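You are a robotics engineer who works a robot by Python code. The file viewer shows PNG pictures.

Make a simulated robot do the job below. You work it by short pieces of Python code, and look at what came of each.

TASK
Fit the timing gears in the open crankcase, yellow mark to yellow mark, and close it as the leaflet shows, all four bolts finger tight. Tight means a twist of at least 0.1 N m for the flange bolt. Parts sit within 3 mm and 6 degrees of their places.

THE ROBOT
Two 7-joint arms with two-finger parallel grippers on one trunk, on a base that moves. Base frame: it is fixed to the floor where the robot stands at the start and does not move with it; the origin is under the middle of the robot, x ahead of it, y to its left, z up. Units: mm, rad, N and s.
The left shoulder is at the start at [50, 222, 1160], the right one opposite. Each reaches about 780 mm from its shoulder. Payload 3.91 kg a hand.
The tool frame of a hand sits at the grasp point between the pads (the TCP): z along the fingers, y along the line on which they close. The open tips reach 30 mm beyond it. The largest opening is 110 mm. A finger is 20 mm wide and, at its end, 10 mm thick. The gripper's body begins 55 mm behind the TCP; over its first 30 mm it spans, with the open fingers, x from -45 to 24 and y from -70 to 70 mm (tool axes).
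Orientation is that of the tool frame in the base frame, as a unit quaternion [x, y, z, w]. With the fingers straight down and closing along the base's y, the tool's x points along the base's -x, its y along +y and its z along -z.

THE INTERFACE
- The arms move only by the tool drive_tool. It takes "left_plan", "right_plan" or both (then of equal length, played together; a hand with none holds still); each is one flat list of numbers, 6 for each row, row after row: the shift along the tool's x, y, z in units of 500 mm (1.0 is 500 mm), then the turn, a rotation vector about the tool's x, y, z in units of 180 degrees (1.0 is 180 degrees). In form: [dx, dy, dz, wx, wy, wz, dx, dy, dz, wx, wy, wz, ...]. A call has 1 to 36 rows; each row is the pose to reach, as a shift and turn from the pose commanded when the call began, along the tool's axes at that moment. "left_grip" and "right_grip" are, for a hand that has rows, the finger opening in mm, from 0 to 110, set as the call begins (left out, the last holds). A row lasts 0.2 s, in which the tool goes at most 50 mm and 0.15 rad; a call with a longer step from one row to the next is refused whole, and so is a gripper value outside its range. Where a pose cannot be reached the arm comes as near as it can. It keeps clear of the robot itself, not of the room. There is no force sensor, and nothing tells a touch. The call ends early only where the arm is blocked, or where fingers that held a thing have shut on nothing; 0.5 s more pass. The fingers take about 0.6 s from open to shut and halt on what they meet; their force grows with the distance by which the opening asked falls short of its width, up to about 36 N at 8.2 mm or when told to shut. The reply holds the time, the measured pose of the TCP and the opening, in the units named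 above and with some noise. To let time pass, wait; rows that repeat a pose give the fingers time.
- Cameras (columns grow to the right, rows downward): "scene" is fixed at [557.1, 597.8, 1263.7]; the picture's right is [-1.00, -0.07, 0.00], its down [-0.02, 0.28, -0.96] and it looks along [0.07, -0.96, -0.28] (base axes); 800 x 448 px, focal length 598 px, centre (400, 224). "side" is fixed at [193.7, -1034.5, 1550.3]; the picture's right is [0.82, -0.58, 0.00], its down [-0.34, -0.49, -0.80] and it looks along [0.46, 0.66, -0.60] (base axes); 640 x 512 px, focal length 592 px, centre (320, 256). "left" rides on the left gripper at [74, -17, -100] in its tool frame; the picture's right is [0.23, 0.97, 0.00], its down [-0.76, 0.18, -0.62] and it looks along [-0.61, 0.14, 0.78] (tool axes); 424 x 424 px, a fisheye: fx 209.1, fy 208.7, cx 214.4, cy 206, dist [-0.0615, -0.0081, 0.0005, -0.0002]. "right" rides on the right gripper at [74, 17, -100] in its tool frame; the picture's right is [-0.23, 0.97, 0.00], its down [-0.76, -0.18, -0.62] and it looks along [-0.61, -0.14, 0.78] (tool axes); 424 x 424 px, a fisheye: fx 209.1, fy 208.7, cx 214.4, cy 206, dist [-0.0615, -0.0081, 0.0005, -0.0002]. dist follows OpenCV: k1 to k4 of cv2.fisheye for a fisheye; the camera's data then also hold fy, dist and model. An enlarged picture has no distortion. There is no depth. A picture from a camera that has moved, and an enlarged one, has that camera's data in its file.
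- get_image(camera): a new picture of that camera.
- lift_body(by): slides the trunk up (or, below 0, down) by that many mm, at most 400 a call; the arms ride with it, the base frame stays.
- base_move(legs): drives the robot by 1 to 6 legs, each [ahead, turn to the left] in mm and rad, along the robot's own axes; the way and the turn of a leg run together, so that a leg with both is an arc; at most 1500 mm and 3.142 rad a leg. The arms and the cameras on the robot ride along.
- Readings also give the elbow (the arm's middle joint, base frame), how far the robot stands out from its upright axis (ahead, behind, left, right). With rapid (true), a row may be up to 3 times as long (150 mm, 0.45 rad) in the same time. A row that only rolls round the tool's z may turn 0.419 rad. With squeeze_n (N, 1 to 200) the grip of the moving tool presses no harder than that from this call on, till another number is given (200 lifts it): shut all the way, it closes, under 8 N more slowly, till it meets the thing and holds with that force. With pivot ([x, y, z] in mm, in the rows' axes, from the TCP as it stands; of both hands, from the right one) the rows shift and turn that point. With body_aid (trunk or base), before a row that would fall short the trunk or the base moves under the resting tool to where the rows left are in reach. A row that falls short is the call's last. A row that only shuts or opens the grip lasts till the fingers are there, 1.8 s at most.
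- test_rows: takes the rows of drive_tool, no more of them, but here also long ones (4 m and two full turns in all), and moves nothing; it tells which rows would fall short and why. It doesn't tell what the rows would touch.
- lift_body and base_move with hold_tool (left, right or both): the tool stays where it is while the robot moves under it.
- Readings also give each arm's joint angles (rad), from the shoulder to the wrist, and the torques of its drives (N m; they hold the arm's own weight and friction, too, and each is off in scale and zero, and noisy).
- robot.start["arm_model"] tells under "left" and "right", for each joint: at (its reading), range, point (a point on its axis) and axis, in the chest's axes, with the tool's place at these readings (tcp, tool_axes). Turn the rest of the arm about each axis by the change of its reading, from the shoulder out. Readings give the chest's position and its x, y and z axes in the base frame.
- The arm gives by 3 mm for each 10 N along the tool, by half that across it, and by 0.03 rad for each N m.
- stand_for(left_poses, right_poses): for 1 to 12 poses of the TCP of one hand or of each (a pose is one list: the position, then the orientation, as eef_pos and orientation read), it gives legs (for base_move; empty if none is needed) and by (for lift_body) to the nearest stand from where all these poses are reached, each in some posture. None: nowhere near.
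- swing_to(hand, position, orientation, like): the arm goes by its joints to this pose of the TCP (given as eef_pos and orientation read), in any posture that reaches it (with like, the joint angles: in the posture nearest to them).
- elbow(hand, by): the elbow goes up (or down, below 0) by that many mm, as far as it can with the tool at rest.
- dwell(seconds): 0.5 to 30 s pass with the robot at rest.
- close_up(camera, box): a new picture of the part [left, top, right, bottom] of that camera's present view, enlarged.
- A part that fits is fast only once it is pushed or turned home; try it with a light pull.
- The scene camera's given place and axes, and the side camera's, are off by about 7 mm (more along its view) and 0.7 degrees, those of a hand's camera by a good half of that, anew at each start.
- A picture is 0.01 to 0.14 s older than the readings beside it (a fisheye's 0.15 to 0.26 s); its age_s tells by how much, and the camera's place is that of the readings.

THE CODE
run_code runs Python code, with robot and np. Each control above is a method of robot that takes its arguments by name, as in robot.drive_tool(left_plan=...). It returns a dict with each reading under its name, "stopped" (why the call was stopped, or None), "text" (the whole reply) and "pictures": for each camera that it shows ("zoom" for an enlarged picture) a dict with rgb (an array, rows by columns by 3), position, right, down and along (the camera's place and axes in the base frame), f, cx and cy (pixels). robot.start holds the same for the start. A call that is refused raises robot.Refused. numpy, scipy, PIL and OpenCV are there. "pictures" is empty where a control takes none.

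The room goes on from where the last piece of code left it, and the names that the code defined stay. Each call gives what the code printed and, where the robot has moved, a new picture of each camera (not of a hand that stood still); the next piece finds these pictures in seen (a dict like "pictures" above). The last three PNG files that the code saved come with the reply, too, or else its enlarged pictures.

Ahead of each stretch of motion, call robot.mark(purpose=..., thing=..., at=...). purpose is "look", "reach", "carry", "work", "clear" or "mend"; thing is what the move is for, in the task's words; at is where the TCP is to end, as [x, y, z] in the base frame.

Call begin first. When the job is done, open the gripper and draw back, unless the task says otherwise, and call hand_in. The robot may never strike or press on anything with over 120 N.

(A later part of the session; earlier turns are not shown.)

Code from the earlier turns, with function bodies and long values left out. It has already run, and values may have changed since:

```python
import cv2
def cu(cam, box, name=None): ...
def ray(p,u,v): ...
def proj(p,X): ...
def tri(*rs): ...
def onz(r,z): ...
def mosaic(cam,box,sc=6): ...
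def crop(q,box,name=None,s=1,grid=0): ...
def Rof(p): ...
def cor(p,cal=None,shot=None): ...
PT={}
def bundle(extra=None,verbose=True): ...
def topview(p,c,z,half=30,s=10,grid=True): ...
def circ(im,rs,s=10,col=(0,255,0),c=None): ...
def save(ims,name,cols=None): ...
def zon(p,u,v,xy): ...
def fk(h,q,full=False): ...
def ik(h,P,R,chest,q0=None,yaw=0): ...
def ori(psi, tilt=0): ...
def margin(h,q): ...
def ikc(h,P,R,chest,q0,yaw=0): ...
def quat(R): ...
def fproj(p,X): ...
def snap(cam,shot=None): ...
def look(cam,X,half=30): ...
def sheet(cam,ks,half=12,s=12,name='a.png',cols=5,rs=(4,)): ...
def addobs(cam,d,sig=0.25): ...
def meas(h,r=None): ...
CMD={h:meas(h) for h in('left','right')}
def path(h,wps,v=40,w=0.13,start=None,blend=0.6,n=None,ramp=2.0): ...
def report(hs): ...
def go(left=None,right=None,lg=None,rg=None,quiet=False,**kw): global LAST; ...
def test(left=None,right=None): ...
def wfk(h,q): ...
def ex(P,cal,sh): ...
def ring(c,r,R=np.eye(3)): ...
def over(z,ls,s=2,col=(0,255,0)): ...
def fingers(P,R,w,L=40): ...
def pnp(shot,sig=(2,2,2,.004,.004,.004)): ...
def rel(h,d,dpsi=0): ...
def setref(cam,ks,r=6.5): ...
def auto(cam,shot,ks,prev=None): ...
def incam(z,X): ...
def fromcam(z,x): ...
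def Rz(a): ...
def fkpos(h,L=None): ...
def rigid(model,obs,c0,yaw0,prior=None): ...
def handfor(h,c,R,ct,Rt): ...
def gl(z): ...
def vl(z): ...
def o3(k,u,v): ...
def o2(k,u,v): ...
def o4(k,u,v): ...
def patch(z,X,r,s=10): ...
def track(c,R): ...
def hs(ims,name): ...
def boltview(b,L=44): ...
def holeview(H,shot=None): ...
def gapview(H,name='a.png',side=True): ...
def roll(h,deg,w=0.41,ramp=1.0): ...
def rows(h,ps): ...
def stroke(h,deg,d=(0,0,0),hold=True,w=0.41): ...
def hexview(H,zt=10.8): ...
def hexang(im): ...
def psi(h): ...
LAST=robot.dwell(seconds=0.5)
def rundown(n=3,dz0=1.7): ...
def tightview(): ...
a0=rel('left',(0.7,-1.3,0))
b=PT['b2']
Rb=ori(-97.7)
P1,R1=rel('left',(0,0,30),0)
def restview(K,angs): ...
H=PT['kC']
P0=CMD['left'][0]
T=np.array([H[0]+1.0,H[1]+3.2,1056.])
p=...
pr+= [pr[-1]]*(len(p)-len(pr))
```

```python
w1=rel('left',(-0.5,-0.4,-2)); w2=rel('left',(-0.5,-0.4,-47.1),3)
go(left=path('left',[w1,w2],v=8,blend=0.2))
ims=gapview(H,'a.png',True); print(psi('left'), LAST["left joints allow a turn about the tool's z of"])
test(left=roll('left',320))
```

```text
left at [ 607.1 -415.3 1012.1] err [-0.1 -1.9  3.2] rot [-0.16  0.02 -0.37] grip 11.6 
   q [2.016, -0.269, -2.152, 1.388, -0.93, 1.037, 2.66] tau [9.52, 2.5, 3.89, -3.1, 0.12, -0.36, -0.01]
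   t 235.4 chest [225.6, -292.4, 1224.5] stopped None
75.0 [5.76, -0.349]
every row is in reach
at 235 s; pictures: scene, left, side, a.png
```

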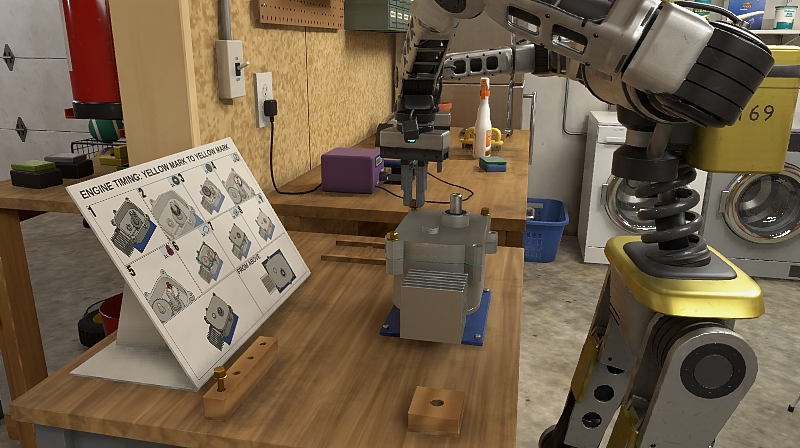

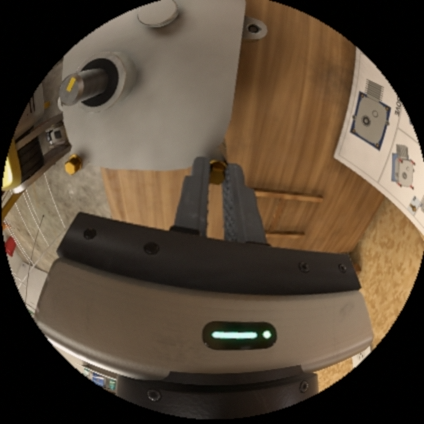

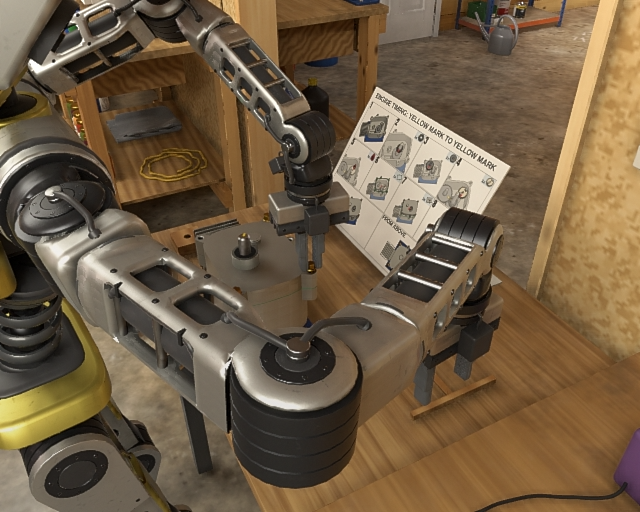

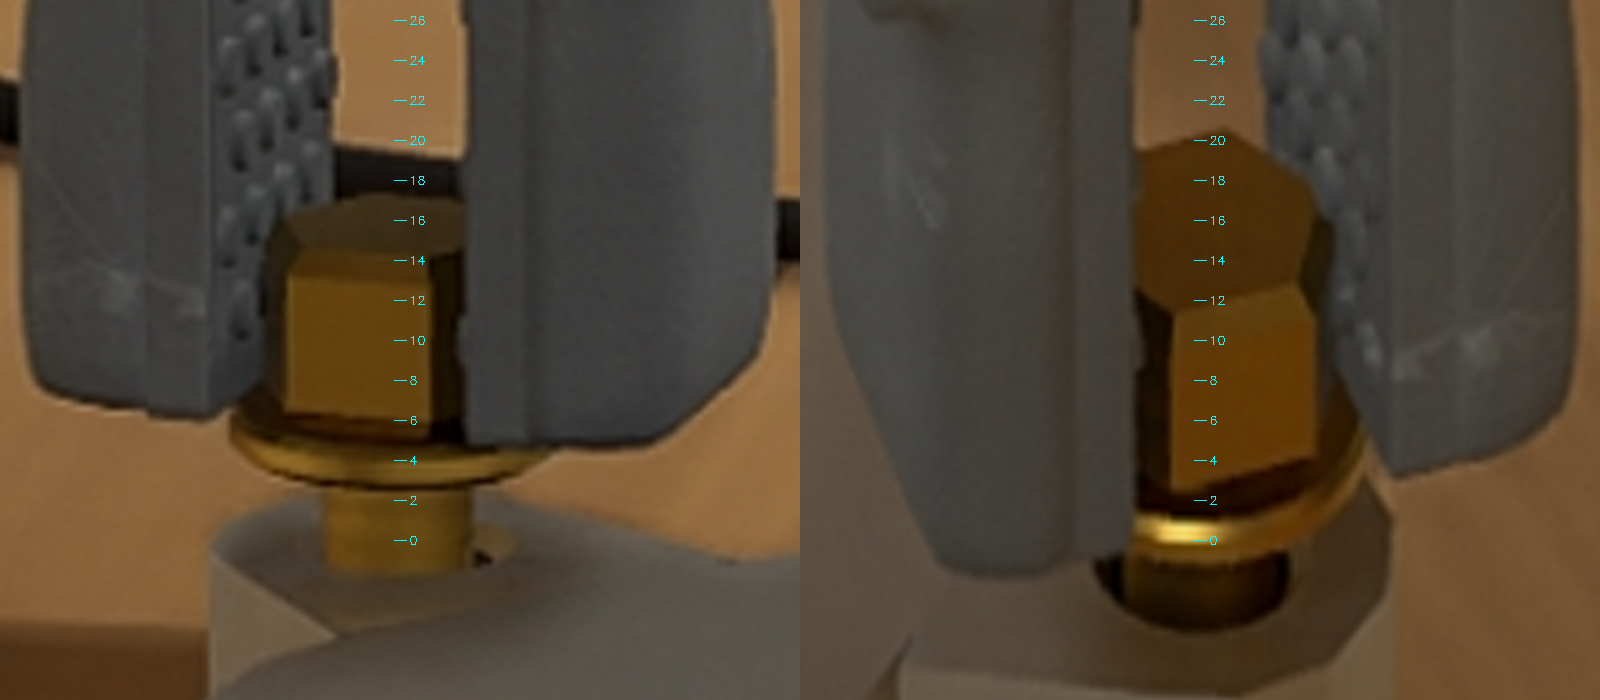

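```python
robot.mark(purpose='work',thing='flange bolt',at=[float(H[0]),float(H[1]),1007.])
go(left=stroke('left',312,(0,-0.3,-0.3),hold=False))
ims=gapview(H,None,False); hx=hexview(H,14.7); hs([ims[0],hx],'a.png'); print(hexang(hx), psi('left'), LAST["left joints allow a turn about the tool's z of"])
```

```text
left at [ 606.8 -414.6 1010.1] err [-0.4 -0.9  1.5] rot [-0.1   0.05 -0.07] grip 11.6 
   q [1.655, -0.127, -1.745, 1.386, -1.454, 1.403, -2.628] tau [11.28, 0.2, 5.43, -0.34, -0.08, -0.58, 0.0]
   t 238.9 chest [225.9, -292.7, 1224.1] stopped None
4.75 123.00000000000003 [0.349, -5.76]
at 239 s; pictures: scene, left, side, a.png
```

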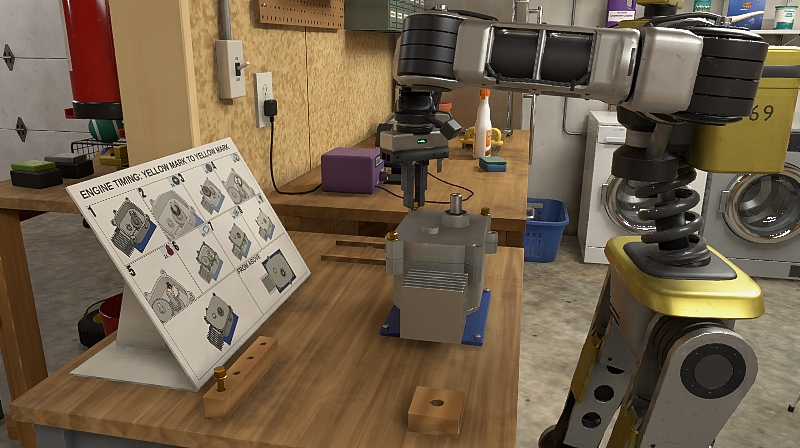

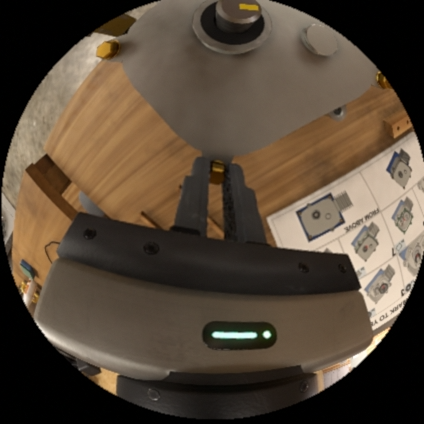

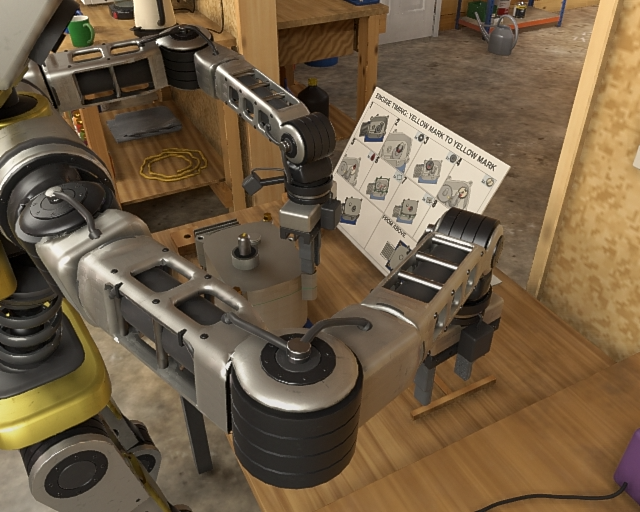

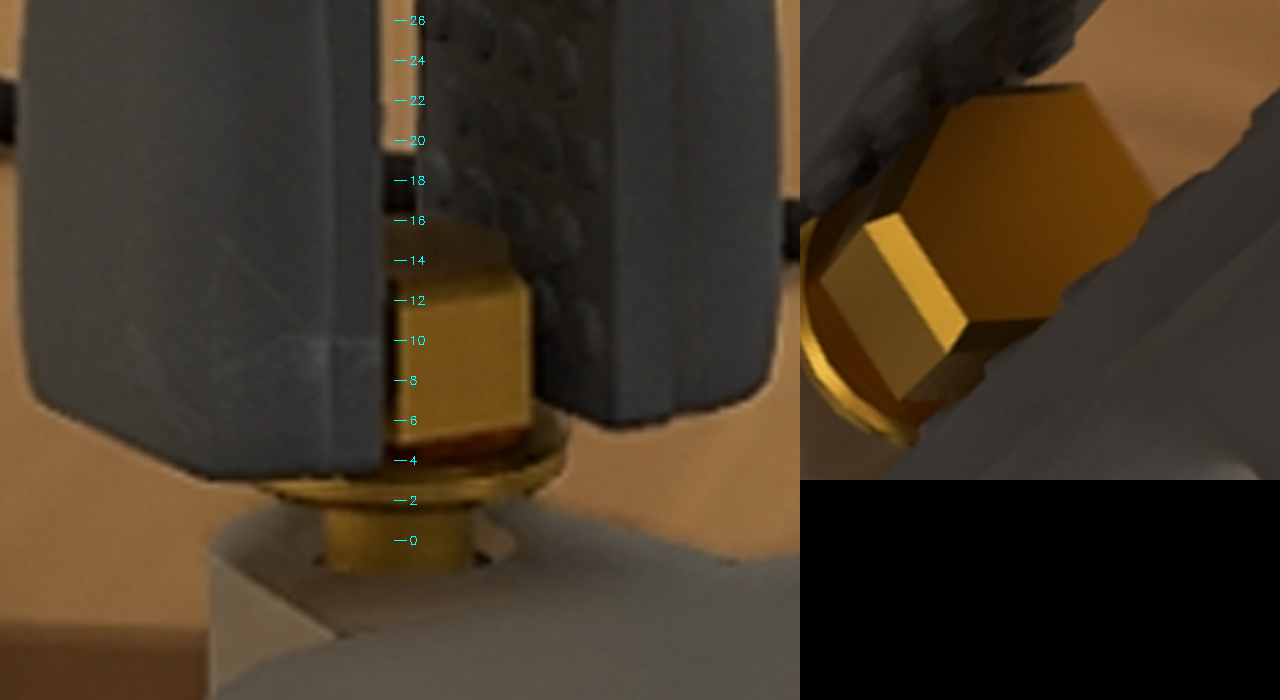

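```python
rundown(3,1.8)
go(left=stroke('left',-300),lg=23,squeeze_n=200,quiet=True); print('open tau',LAST['left_joint torques'][6])
go(left=stroke('left',240,(0,0,-0.8)),lg=0,squeeze_n=200)
tightview()
```

```text
open [607.1, -415.4, 1012.9] 2.506
0 [607.9, -415.7, 1011.6] 12.0 -2.628 0.02
open [606.6, -415.9, 1010.6] 2.522
1 [607.1, -415.3, 1009.4] 11.8 -2.63 0.09
open [606.1, -416.3, 1010.7] 2.525
2 [607.9, -415.8, 1008.5] 12.2 -2.628 -0.06
open tau 0.04
left at [ 606.6 -414.6 1007.9] err [-0.6 -0.9  1.4] rot [ 0.   -0.11 -0.14] grip 11.8 
   q [1.663, -0.133, -1.766, 1.386, -1.443, 1.384, -1.581] tau [11.84, -0.54, 6.92, -0.49, 0.13, -0.44, -0.1]
   t 268.7 chest [225.8, -293.3, 1225.2] stopped None
hex 44.75 psi -176.99999999999994 lag 41.74999999999994 [1.396, -4.712]
at 269 s; pictures: scene, left, side, a.png
```

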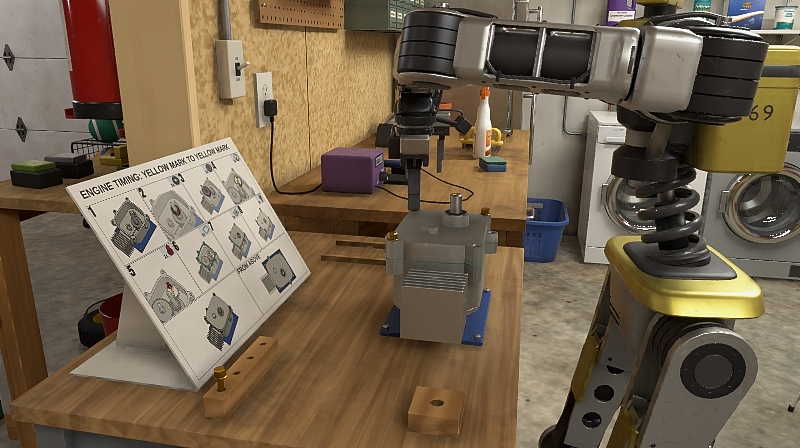

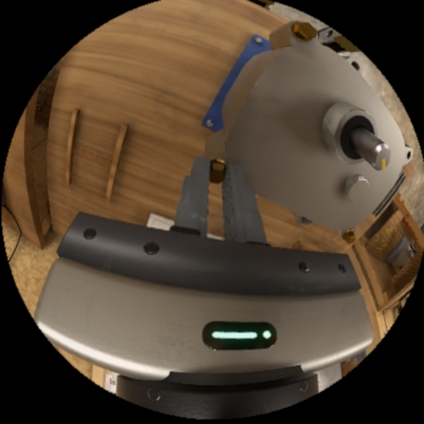

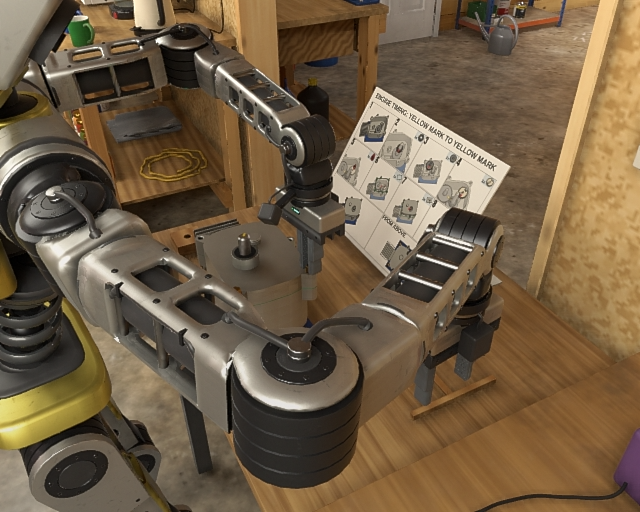

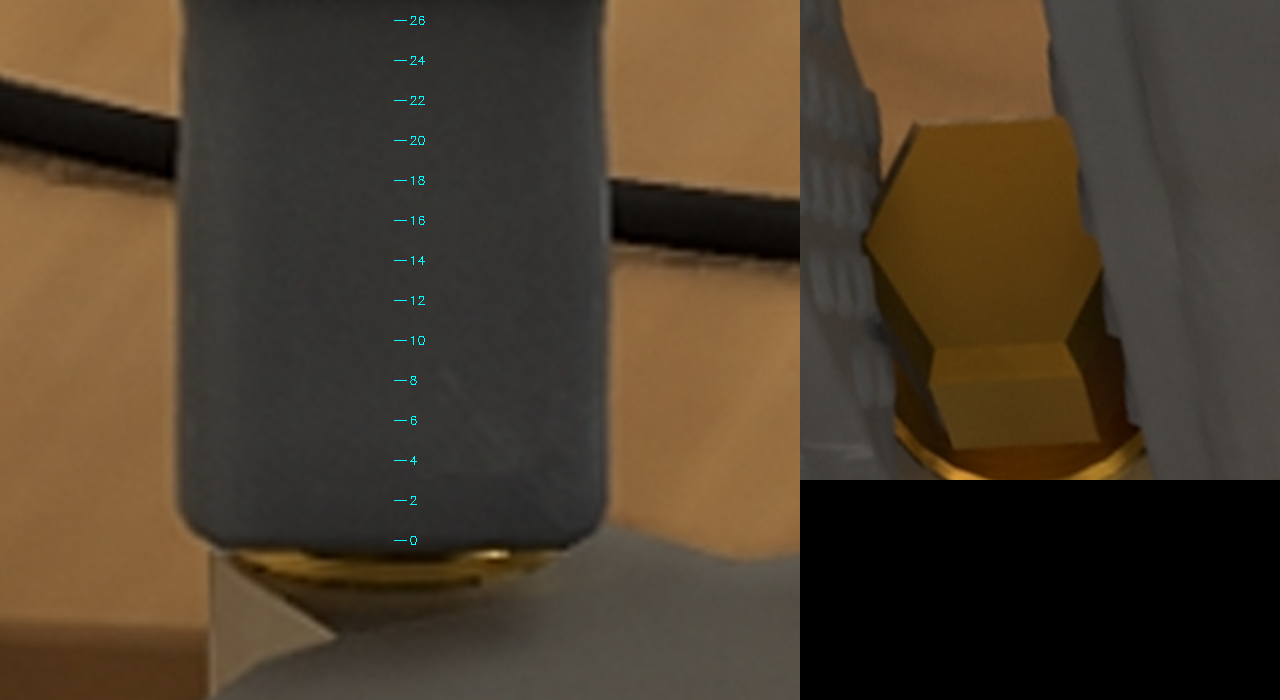

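```python
go(left=path('left',[rel('left',(0,0,0),-22)],w=0.14,ramp=1))
tightview()
```

```text
left at [ 606.7 -414.7 1007.9] err [-0.5 -1.   1.4] rot [ 0.09 -0.13  0.36] grip 12.2 
   q [1.653, -0.131, -1.754, 1.388, -1.459, 1.396, -1.953] tau [12.26, -0.66, 6.3, 0.6, 0.18, -0.51, -0.28]
   t 269.9 chest [225.9, -293.3, 1225.2] stopped None
hex 28.25 psi 161.00000000000006 lag 47.24999999999994 [1.047, -5.061]
at 270 s; pictures: scene, left, side, a.png
```

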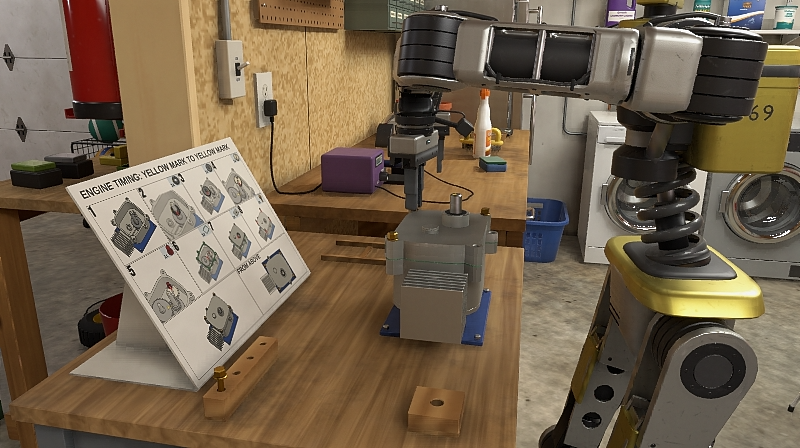

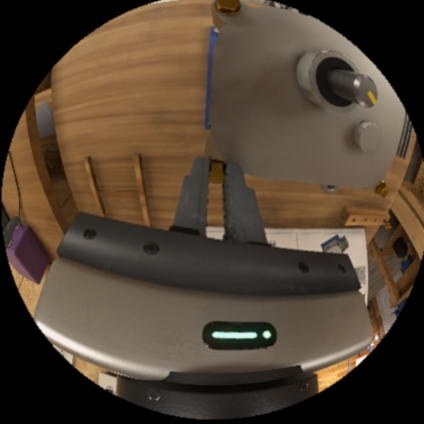

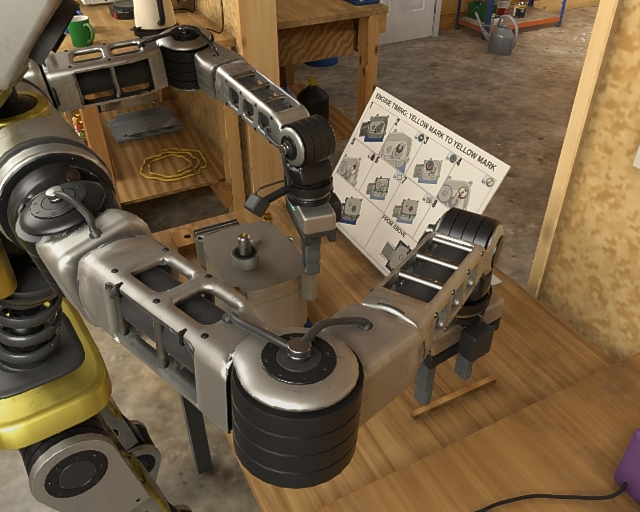

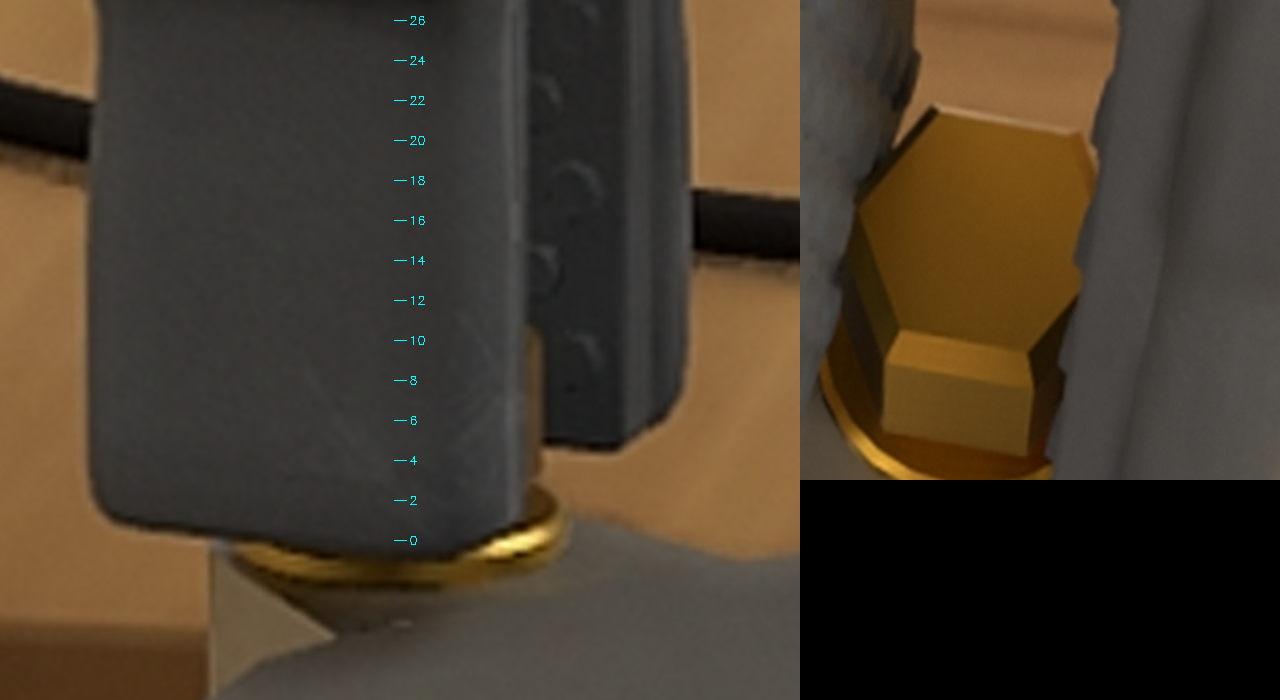

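```python
b=PT['b1']; Rb=ori(-97.7)
P1,R1=rel('left',(0,0,35),0)
robot.mark(purpose='clear',thing='flange bolt',at=[float(x) for x in P1])
go(left=[CMD['left']]+path('left',[(P1,R1)],v=25),lg=26.5,squeeze_n=200,quiet=True)
T=np.array([b[0]-0.4,b[1]+3.7,900.6])
p=path('left',[(np.array([725,-235,1045.]),ori(-150)),(T+[0,0,80],Rb),(T,Rb)],v=38,w=0.14,blend=0.9,ramp=3)
print(np.array([x[0] for x in p]).round(0)); r=robot.test_rows(left_plan=rows('left',p))['text']; print(r); assert 'every row' in r
robot.mark(purpose='reach',thing='flange bolt',at=[float(b[0]),float(b[1]),900.5])
go(left=p)
_=boltview(b)
hs([restview(PT['kC'],(50,54))],'b.png')
```

```text
[[ 610. -409. 1042.]
 [ 620. -395. 1042.]
 [ 635. -371. 1042.]
 [ 654. -343. 1043.]
 [ 673. -315. 1043.]
 [ 691. -286. 1044.]
 [ 710. -258. 1045.]
 [ 727. -228. 1042.]
 [ 742. -197. 1034.]
 [ 756. -164. 1024.]
 [ 770. -132. 1015.]
 [ 784.  -99. 1005.]
 [ 798.  -67.  996.]
 [ 811.  -35.  985.]
 [ 819.  -17.  955.]
 [ 819.  -16.  925.]
 [ 819.  -16.  907.]
 [ 819.  -16.  901.]]
every row is in reach
left at [820.1 -20.8 899.6] err [ 0.6 -4.7 -1. ] rot [-0.25 -0.06 -0.  ] grip 26.2 
   q [1.424, 0.459, -1.854, 0.742, -1.395, 1.236, -1.422] tau [15.25, 0.83, 3.73, -0.47, -0.01, -0.05, 0.1]
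   t 275.5 chest [226.0, -294.1, 1225.9] stopped None
at 276 s; pictures: scene, left, side, a.png, b.png
```

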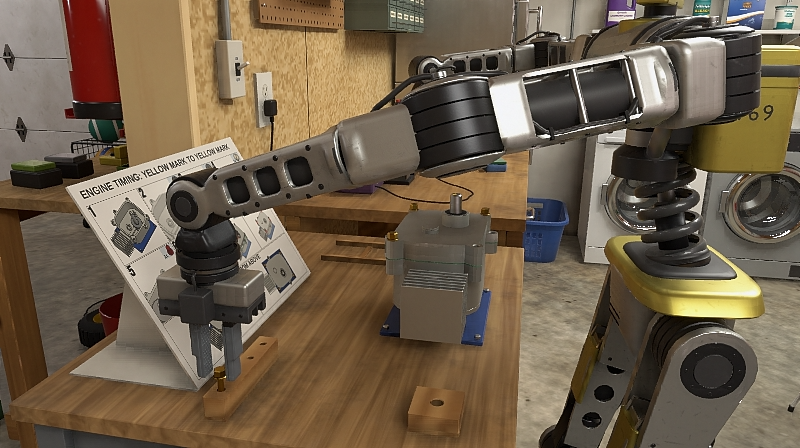

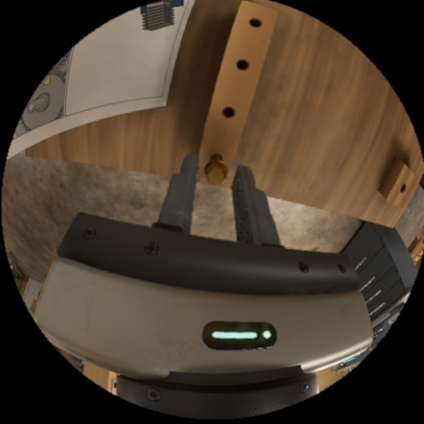

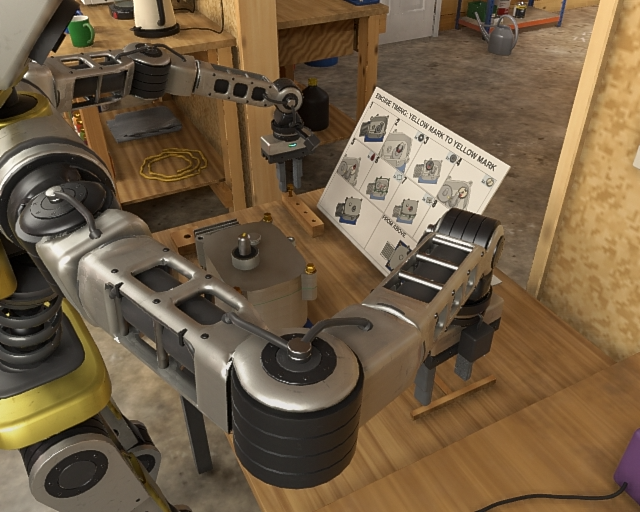

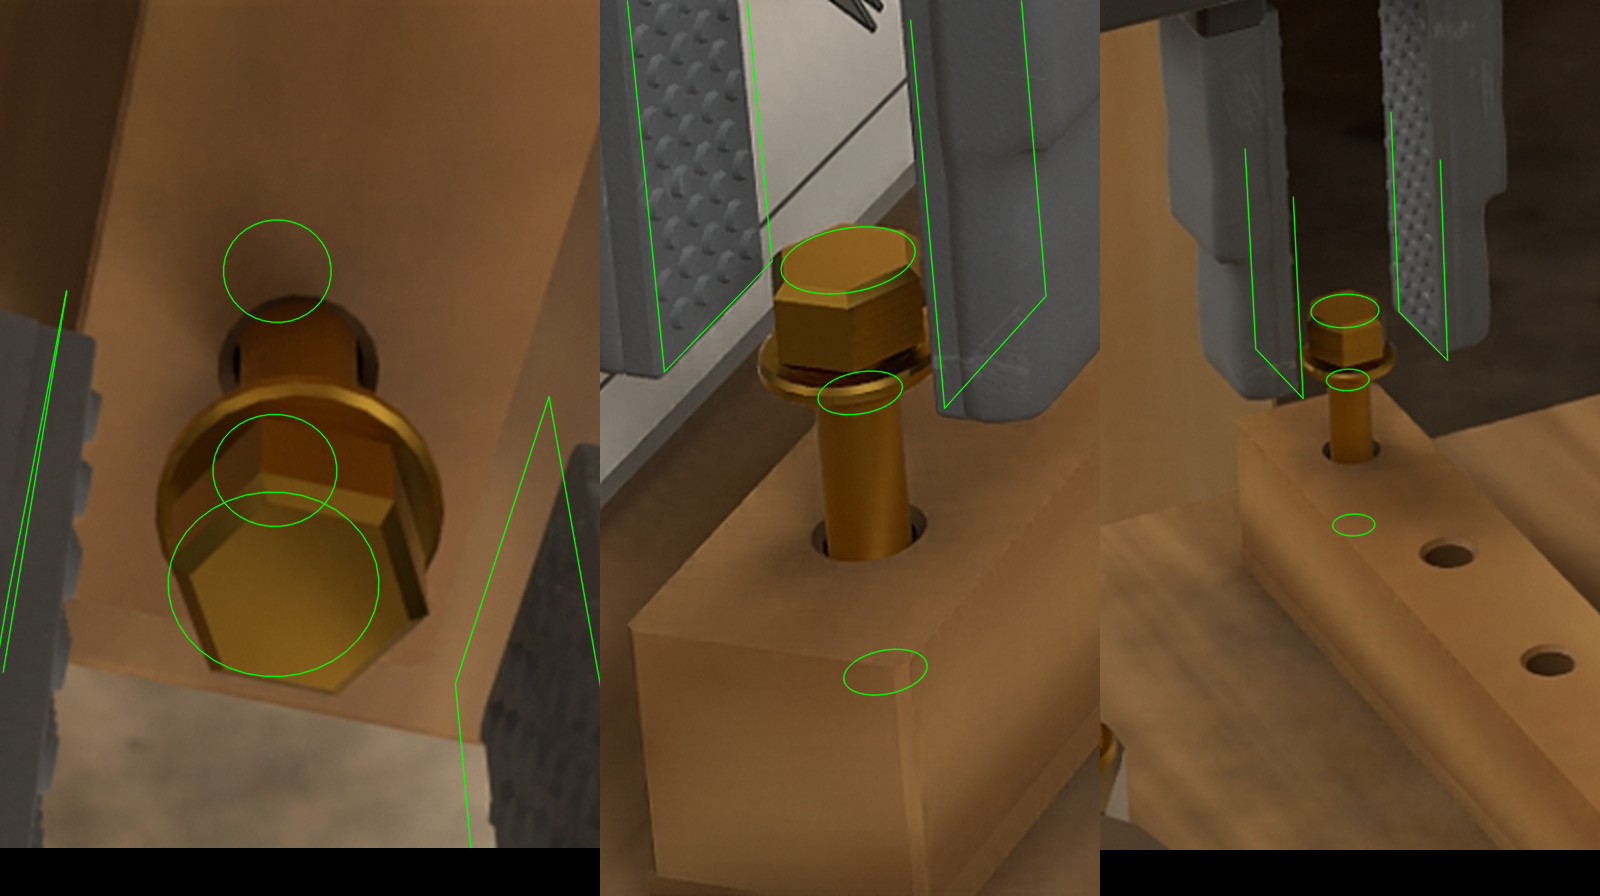

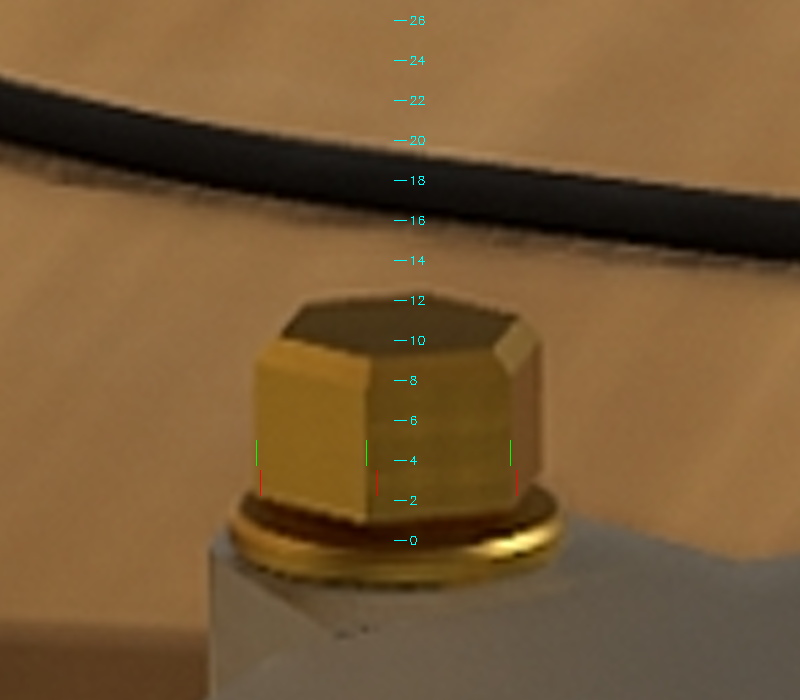

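```python
go(left=[rel('left',(0,0.6,0.3))],lg=0)
assert 11<LAST['left_gripper_width']<14.5
H=PT['kA']; P0=CMD['left'][0]
T=np.array([H[0]+0.9,H[1]+2.6,1056.5])
p=path('left',[(P0+[0,0,75],Rb),([710,-90,1070],ori(-45)),([535,-208,1100],ori(32)),(T+[0,0,28],ori(49)),(T,ori(55))],v=38,w=0.14,blend=0.8,ramp=3)
r=robot.test_rows(left_plan=rows('left',p))['text']; print(len(p),r); assert 'every row' in r
robot.mark(purpose='carry',thing='flange bolt',at=[float(H[0]),float(H[1]),1011.])
go(left=p)
_=holeview(H)
```

```text
left at [819.8 -20.3 900.1] err [ 0.3 -4.8 -0.8] rot [-0.32  0.02 -0.  ] grip 11.9 
   q [1.426, 0.463, -1.854, 0.745, -1.395, 1.237, -1.422] tau [15.93, 1.44, 3.85, -1.29, -0.01, 0.06, 0.03]
   t 276.1 chest [226.2, -294.1, 1225.8] stopped None
24 every row is in reach
left at [ 505.9 -227.8 1055.8] err [ 0.  -1.  -0.7] rot [-0.41 -0.21 -0.08] grip 11.9 
   q [2.131, 0.442, -1.998, 2.302, -1.281, 1.122, 2.656] tau [9.15, -0.33, 4.3, -1.54, 0.0, 0.03, 0.04]
   t 281.3 chest [226.7, -293.8, 1225.1] stopped None
at 281 s; pictures: scene, left, side, a.png
```

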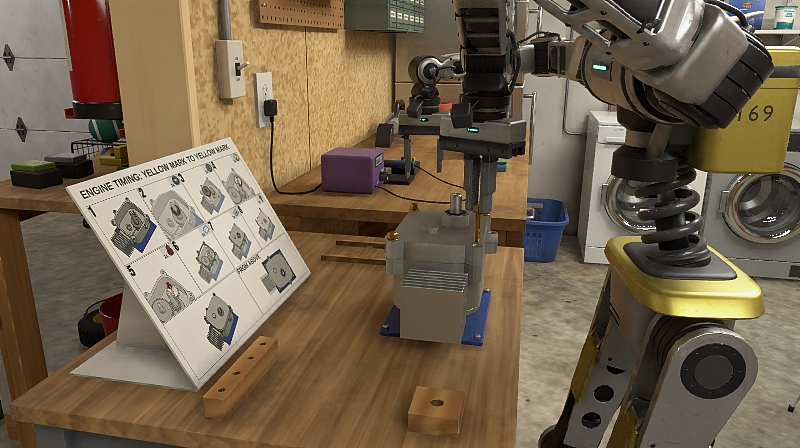

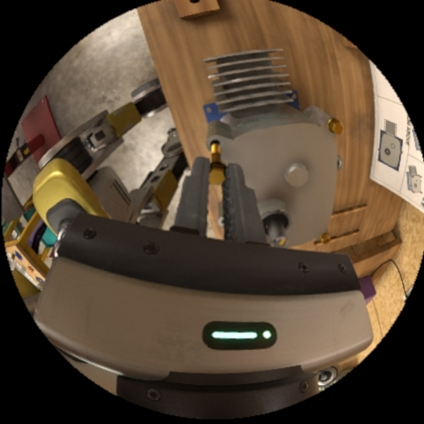

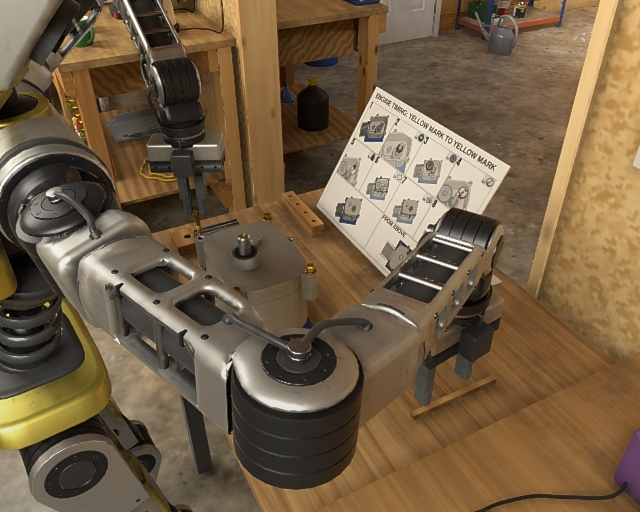

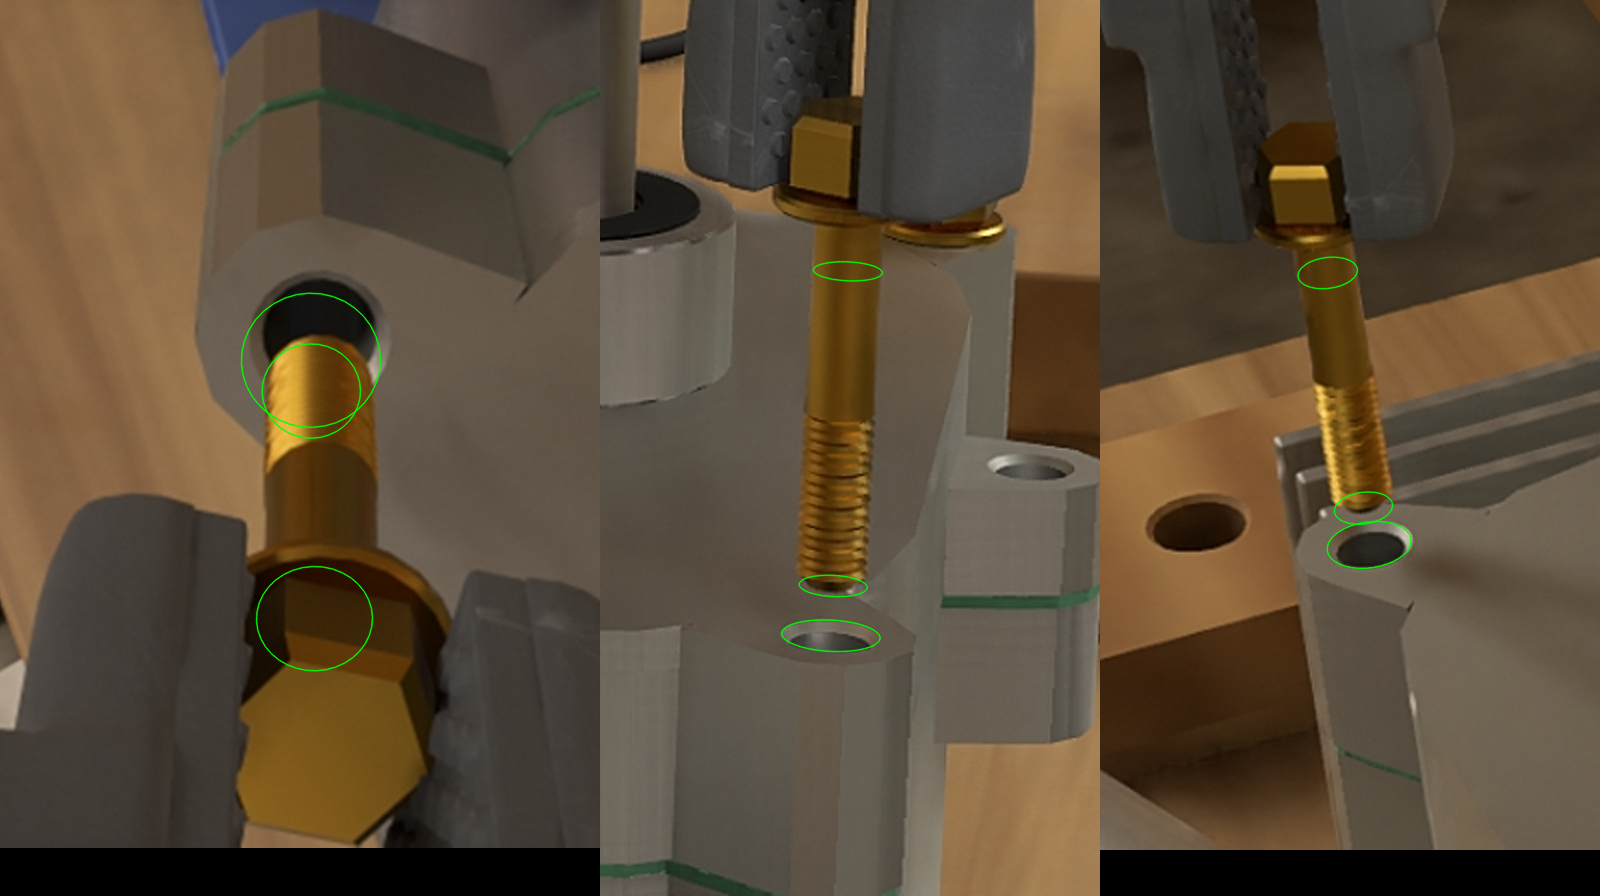

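```python
go(left=path('left',[rel('left',(0,0,-47.4))],v=8))
ims=gapview(H,'a.png',True); print(psi('left'), LAST["left joints allow a turn about the tool's z of"])
test(left=roll('left',315))
```

```text
left at [ 505.4 -230.  1011.9] err [-0.5 -3.2  2.8] rot [-0.41 -0.21 -0.23] grip 11.9 
   q [2.035, 0.391, -2.091, 2.299, -1.447, 1.045, 2.731] tau [7.86, -0.05, 2.93, -1.01, 0.14, -0.12, -0.01]
   t 283.0 chest [226.6, -293.9, 1225.3] stopped None
55.0 [5.76, -0.873]
every row is in reach
at 283 s; pictures: scene, left, side, a.png
```

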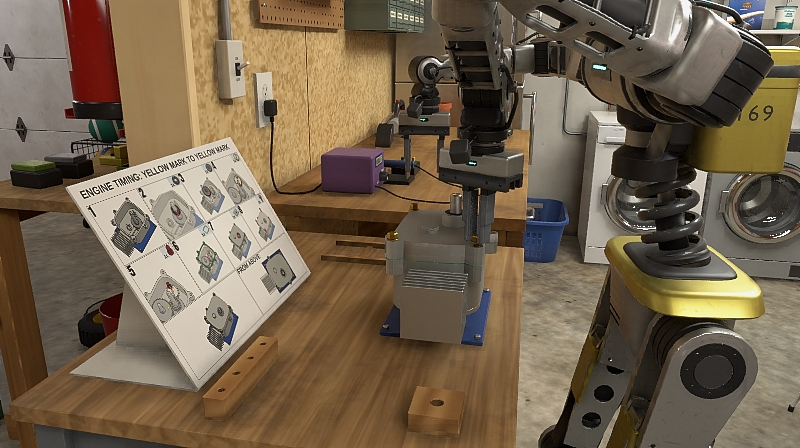

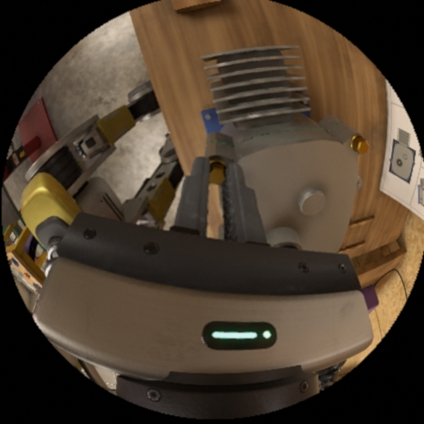

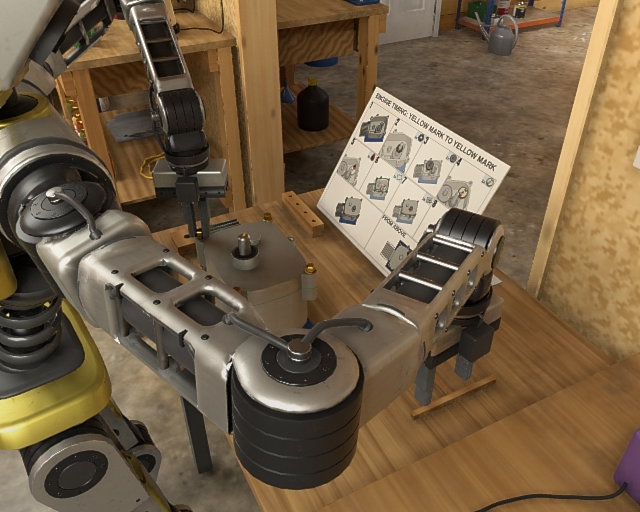

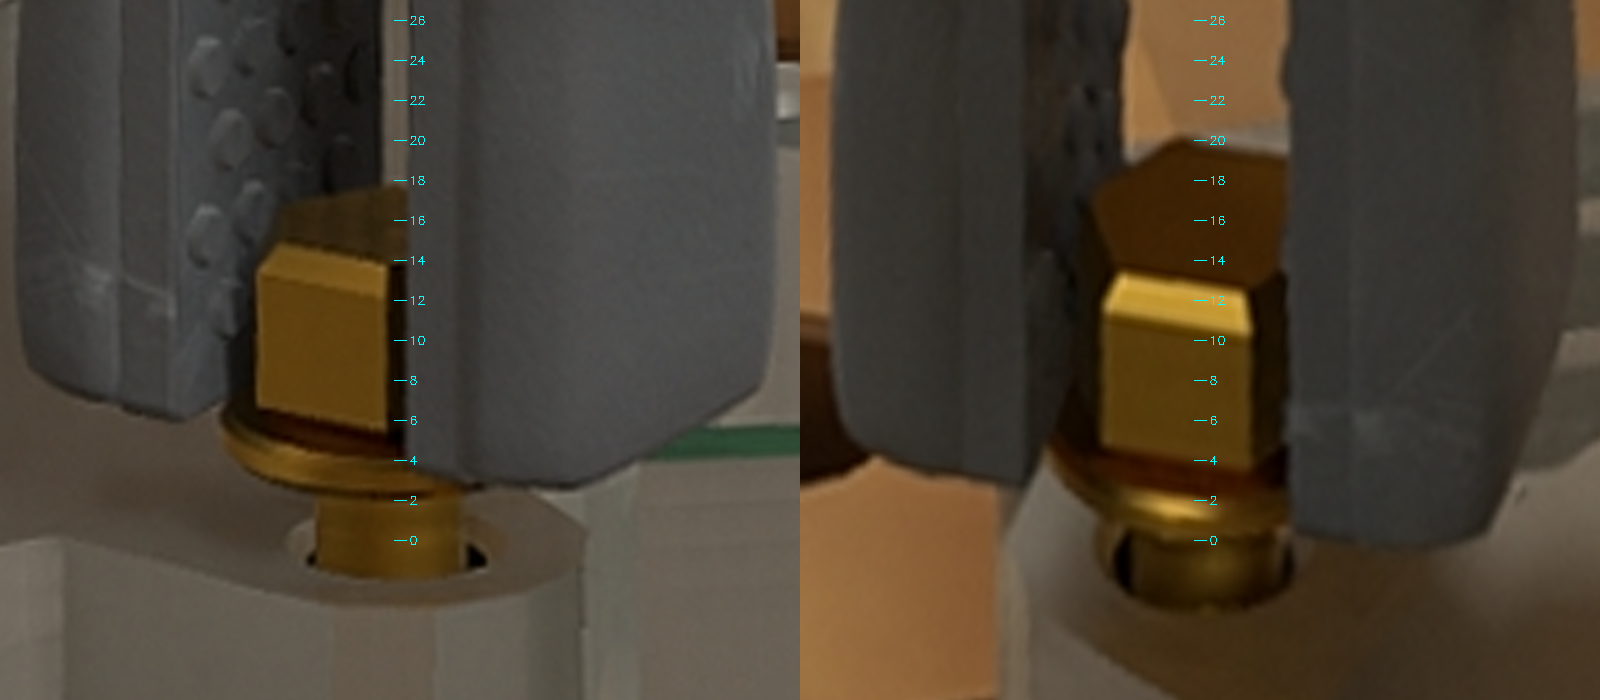

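```python
robot.mark(purpose='work',thing='flange bolt',at=[float(H[0]),float(H[1]),1007.])
go(left=stroke('left',312,(-0.2,-0.3,0),hold=False))
ims=gapview(H,None,False); hx=hexview(H,14.7); hs([ims[0],hx],'a.png'); print(hexang(hx), psi('left'), LAST["left joints allow a turn about the tool's z of"])
```

```text
left at [ 506.  -228.9 1010.1] err [ 0.3 -1.8  1. ] rot [-0.12 -0.34 -0.18] grip 11.9 
   q [1.874, 0.454, -1.948, 2.297, -1.522, 1.213, -2.693] tau [8.78, -0.46, 5.42, -0.02, 0.27, -0.56, 0.04]
   t 286.4 chest [226.9, -293.4, 1224.9] stopped None
43.75 103.00000000000003 [0.175, -6.283]
at 286 s; pictures: scene, left, side, a.png
```

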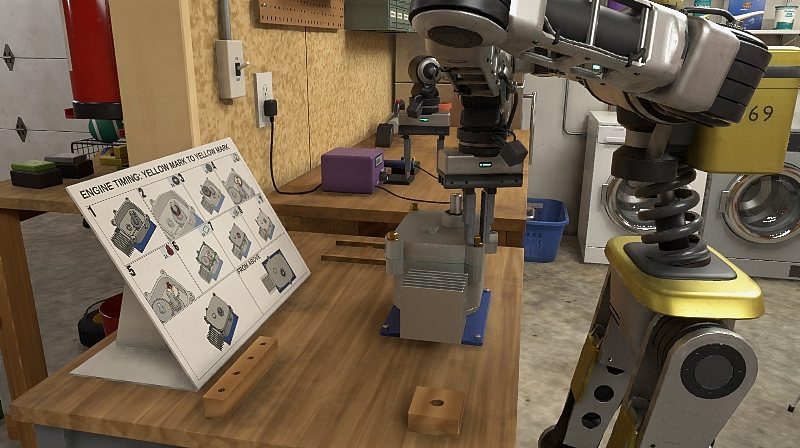

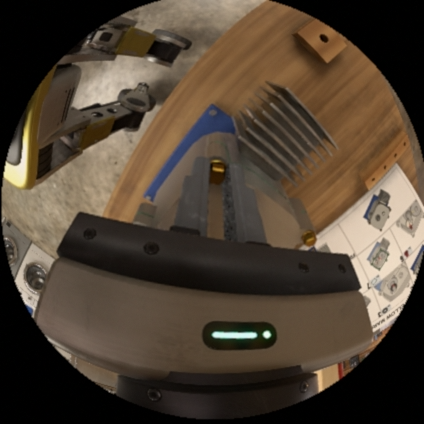

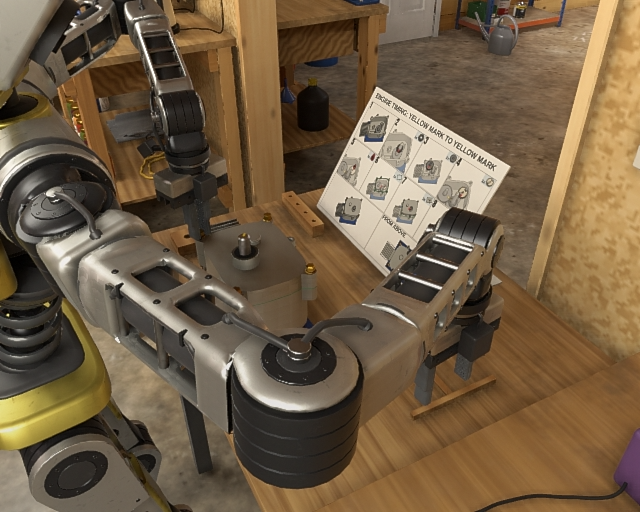

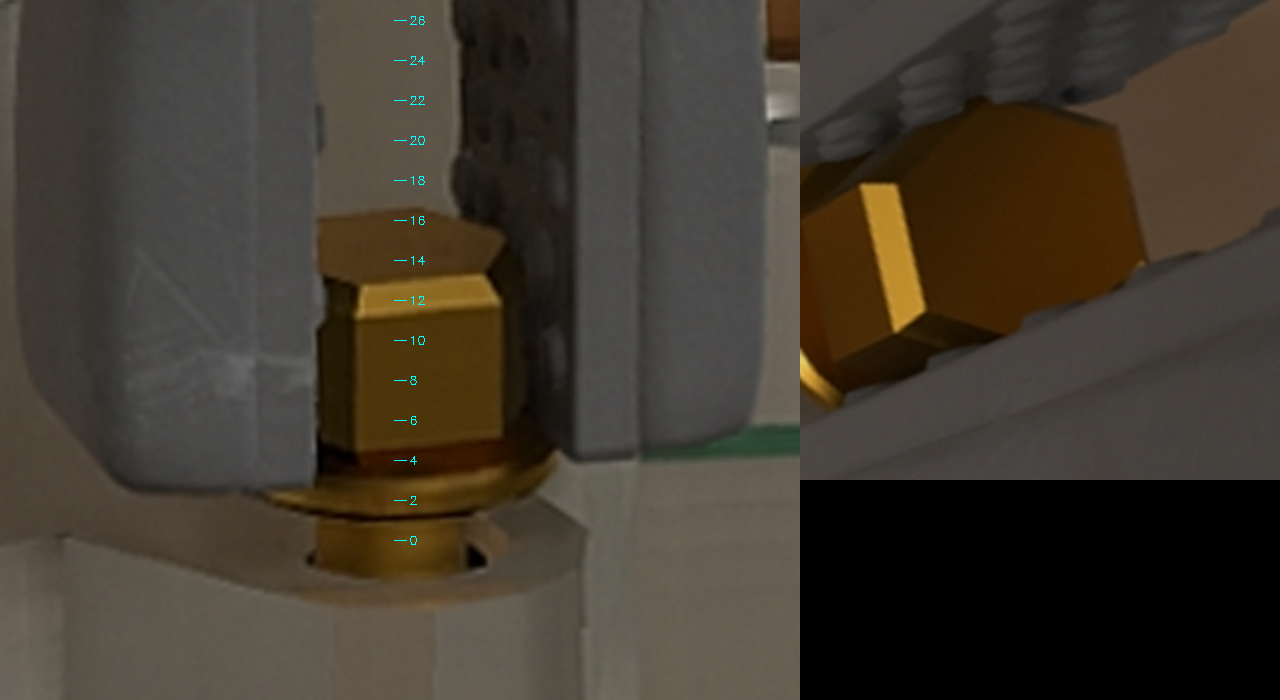

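```python
rundown(3,1.4)
go(left=stroke('left',-300),lg=23,squeeze_n=200,quiet=True); print('open tau',LAST['left_joint torques'][6])
s=stroke('left',240,(0,0,-0.8)); Pe,Re=s[-1]
s+=[(Pe,Re@Rz(a)) for a in (10,17,22)]
go(left=s,lg=0,squeeze_n=200)
tightview()
```

```text
open [504.0, -229.6, 1011.9] 2.532
0 [506.8, -231.0, 1009.2] 12.2 -2.697 0.12
open [504.4, -229.8, 1010.0] 2.532
1 [506.1, -229.1, 1009.1] 12.1 -2.698 0.01
open [505.8, -229.4, 1008.9] 2.536
2 [506.3, -229.6, 1008.8] 12.3 -2.693 0.07
open tau -0.01
left at [ 506.1 -228.4 1008.1] err [ 0.4 -1.3  1.5] rot [0.   0.   0.21] grip 12.8 
   q [1.901, 0.443, -1.983, 2.295, -1.517, 1.176, -2.025] tau [10.07, 0.44, 4.9, -0.06, -0.06, -0.27, -0.09]
   t 316.6 chest [226.6, -293.2, 1224.9] stopped None
hex 33.25 psi 141.00000000000006 lag 12.249999999999943 [0.873, -5.061]
at 317 s; pictures: scene, left, side, a.png
```

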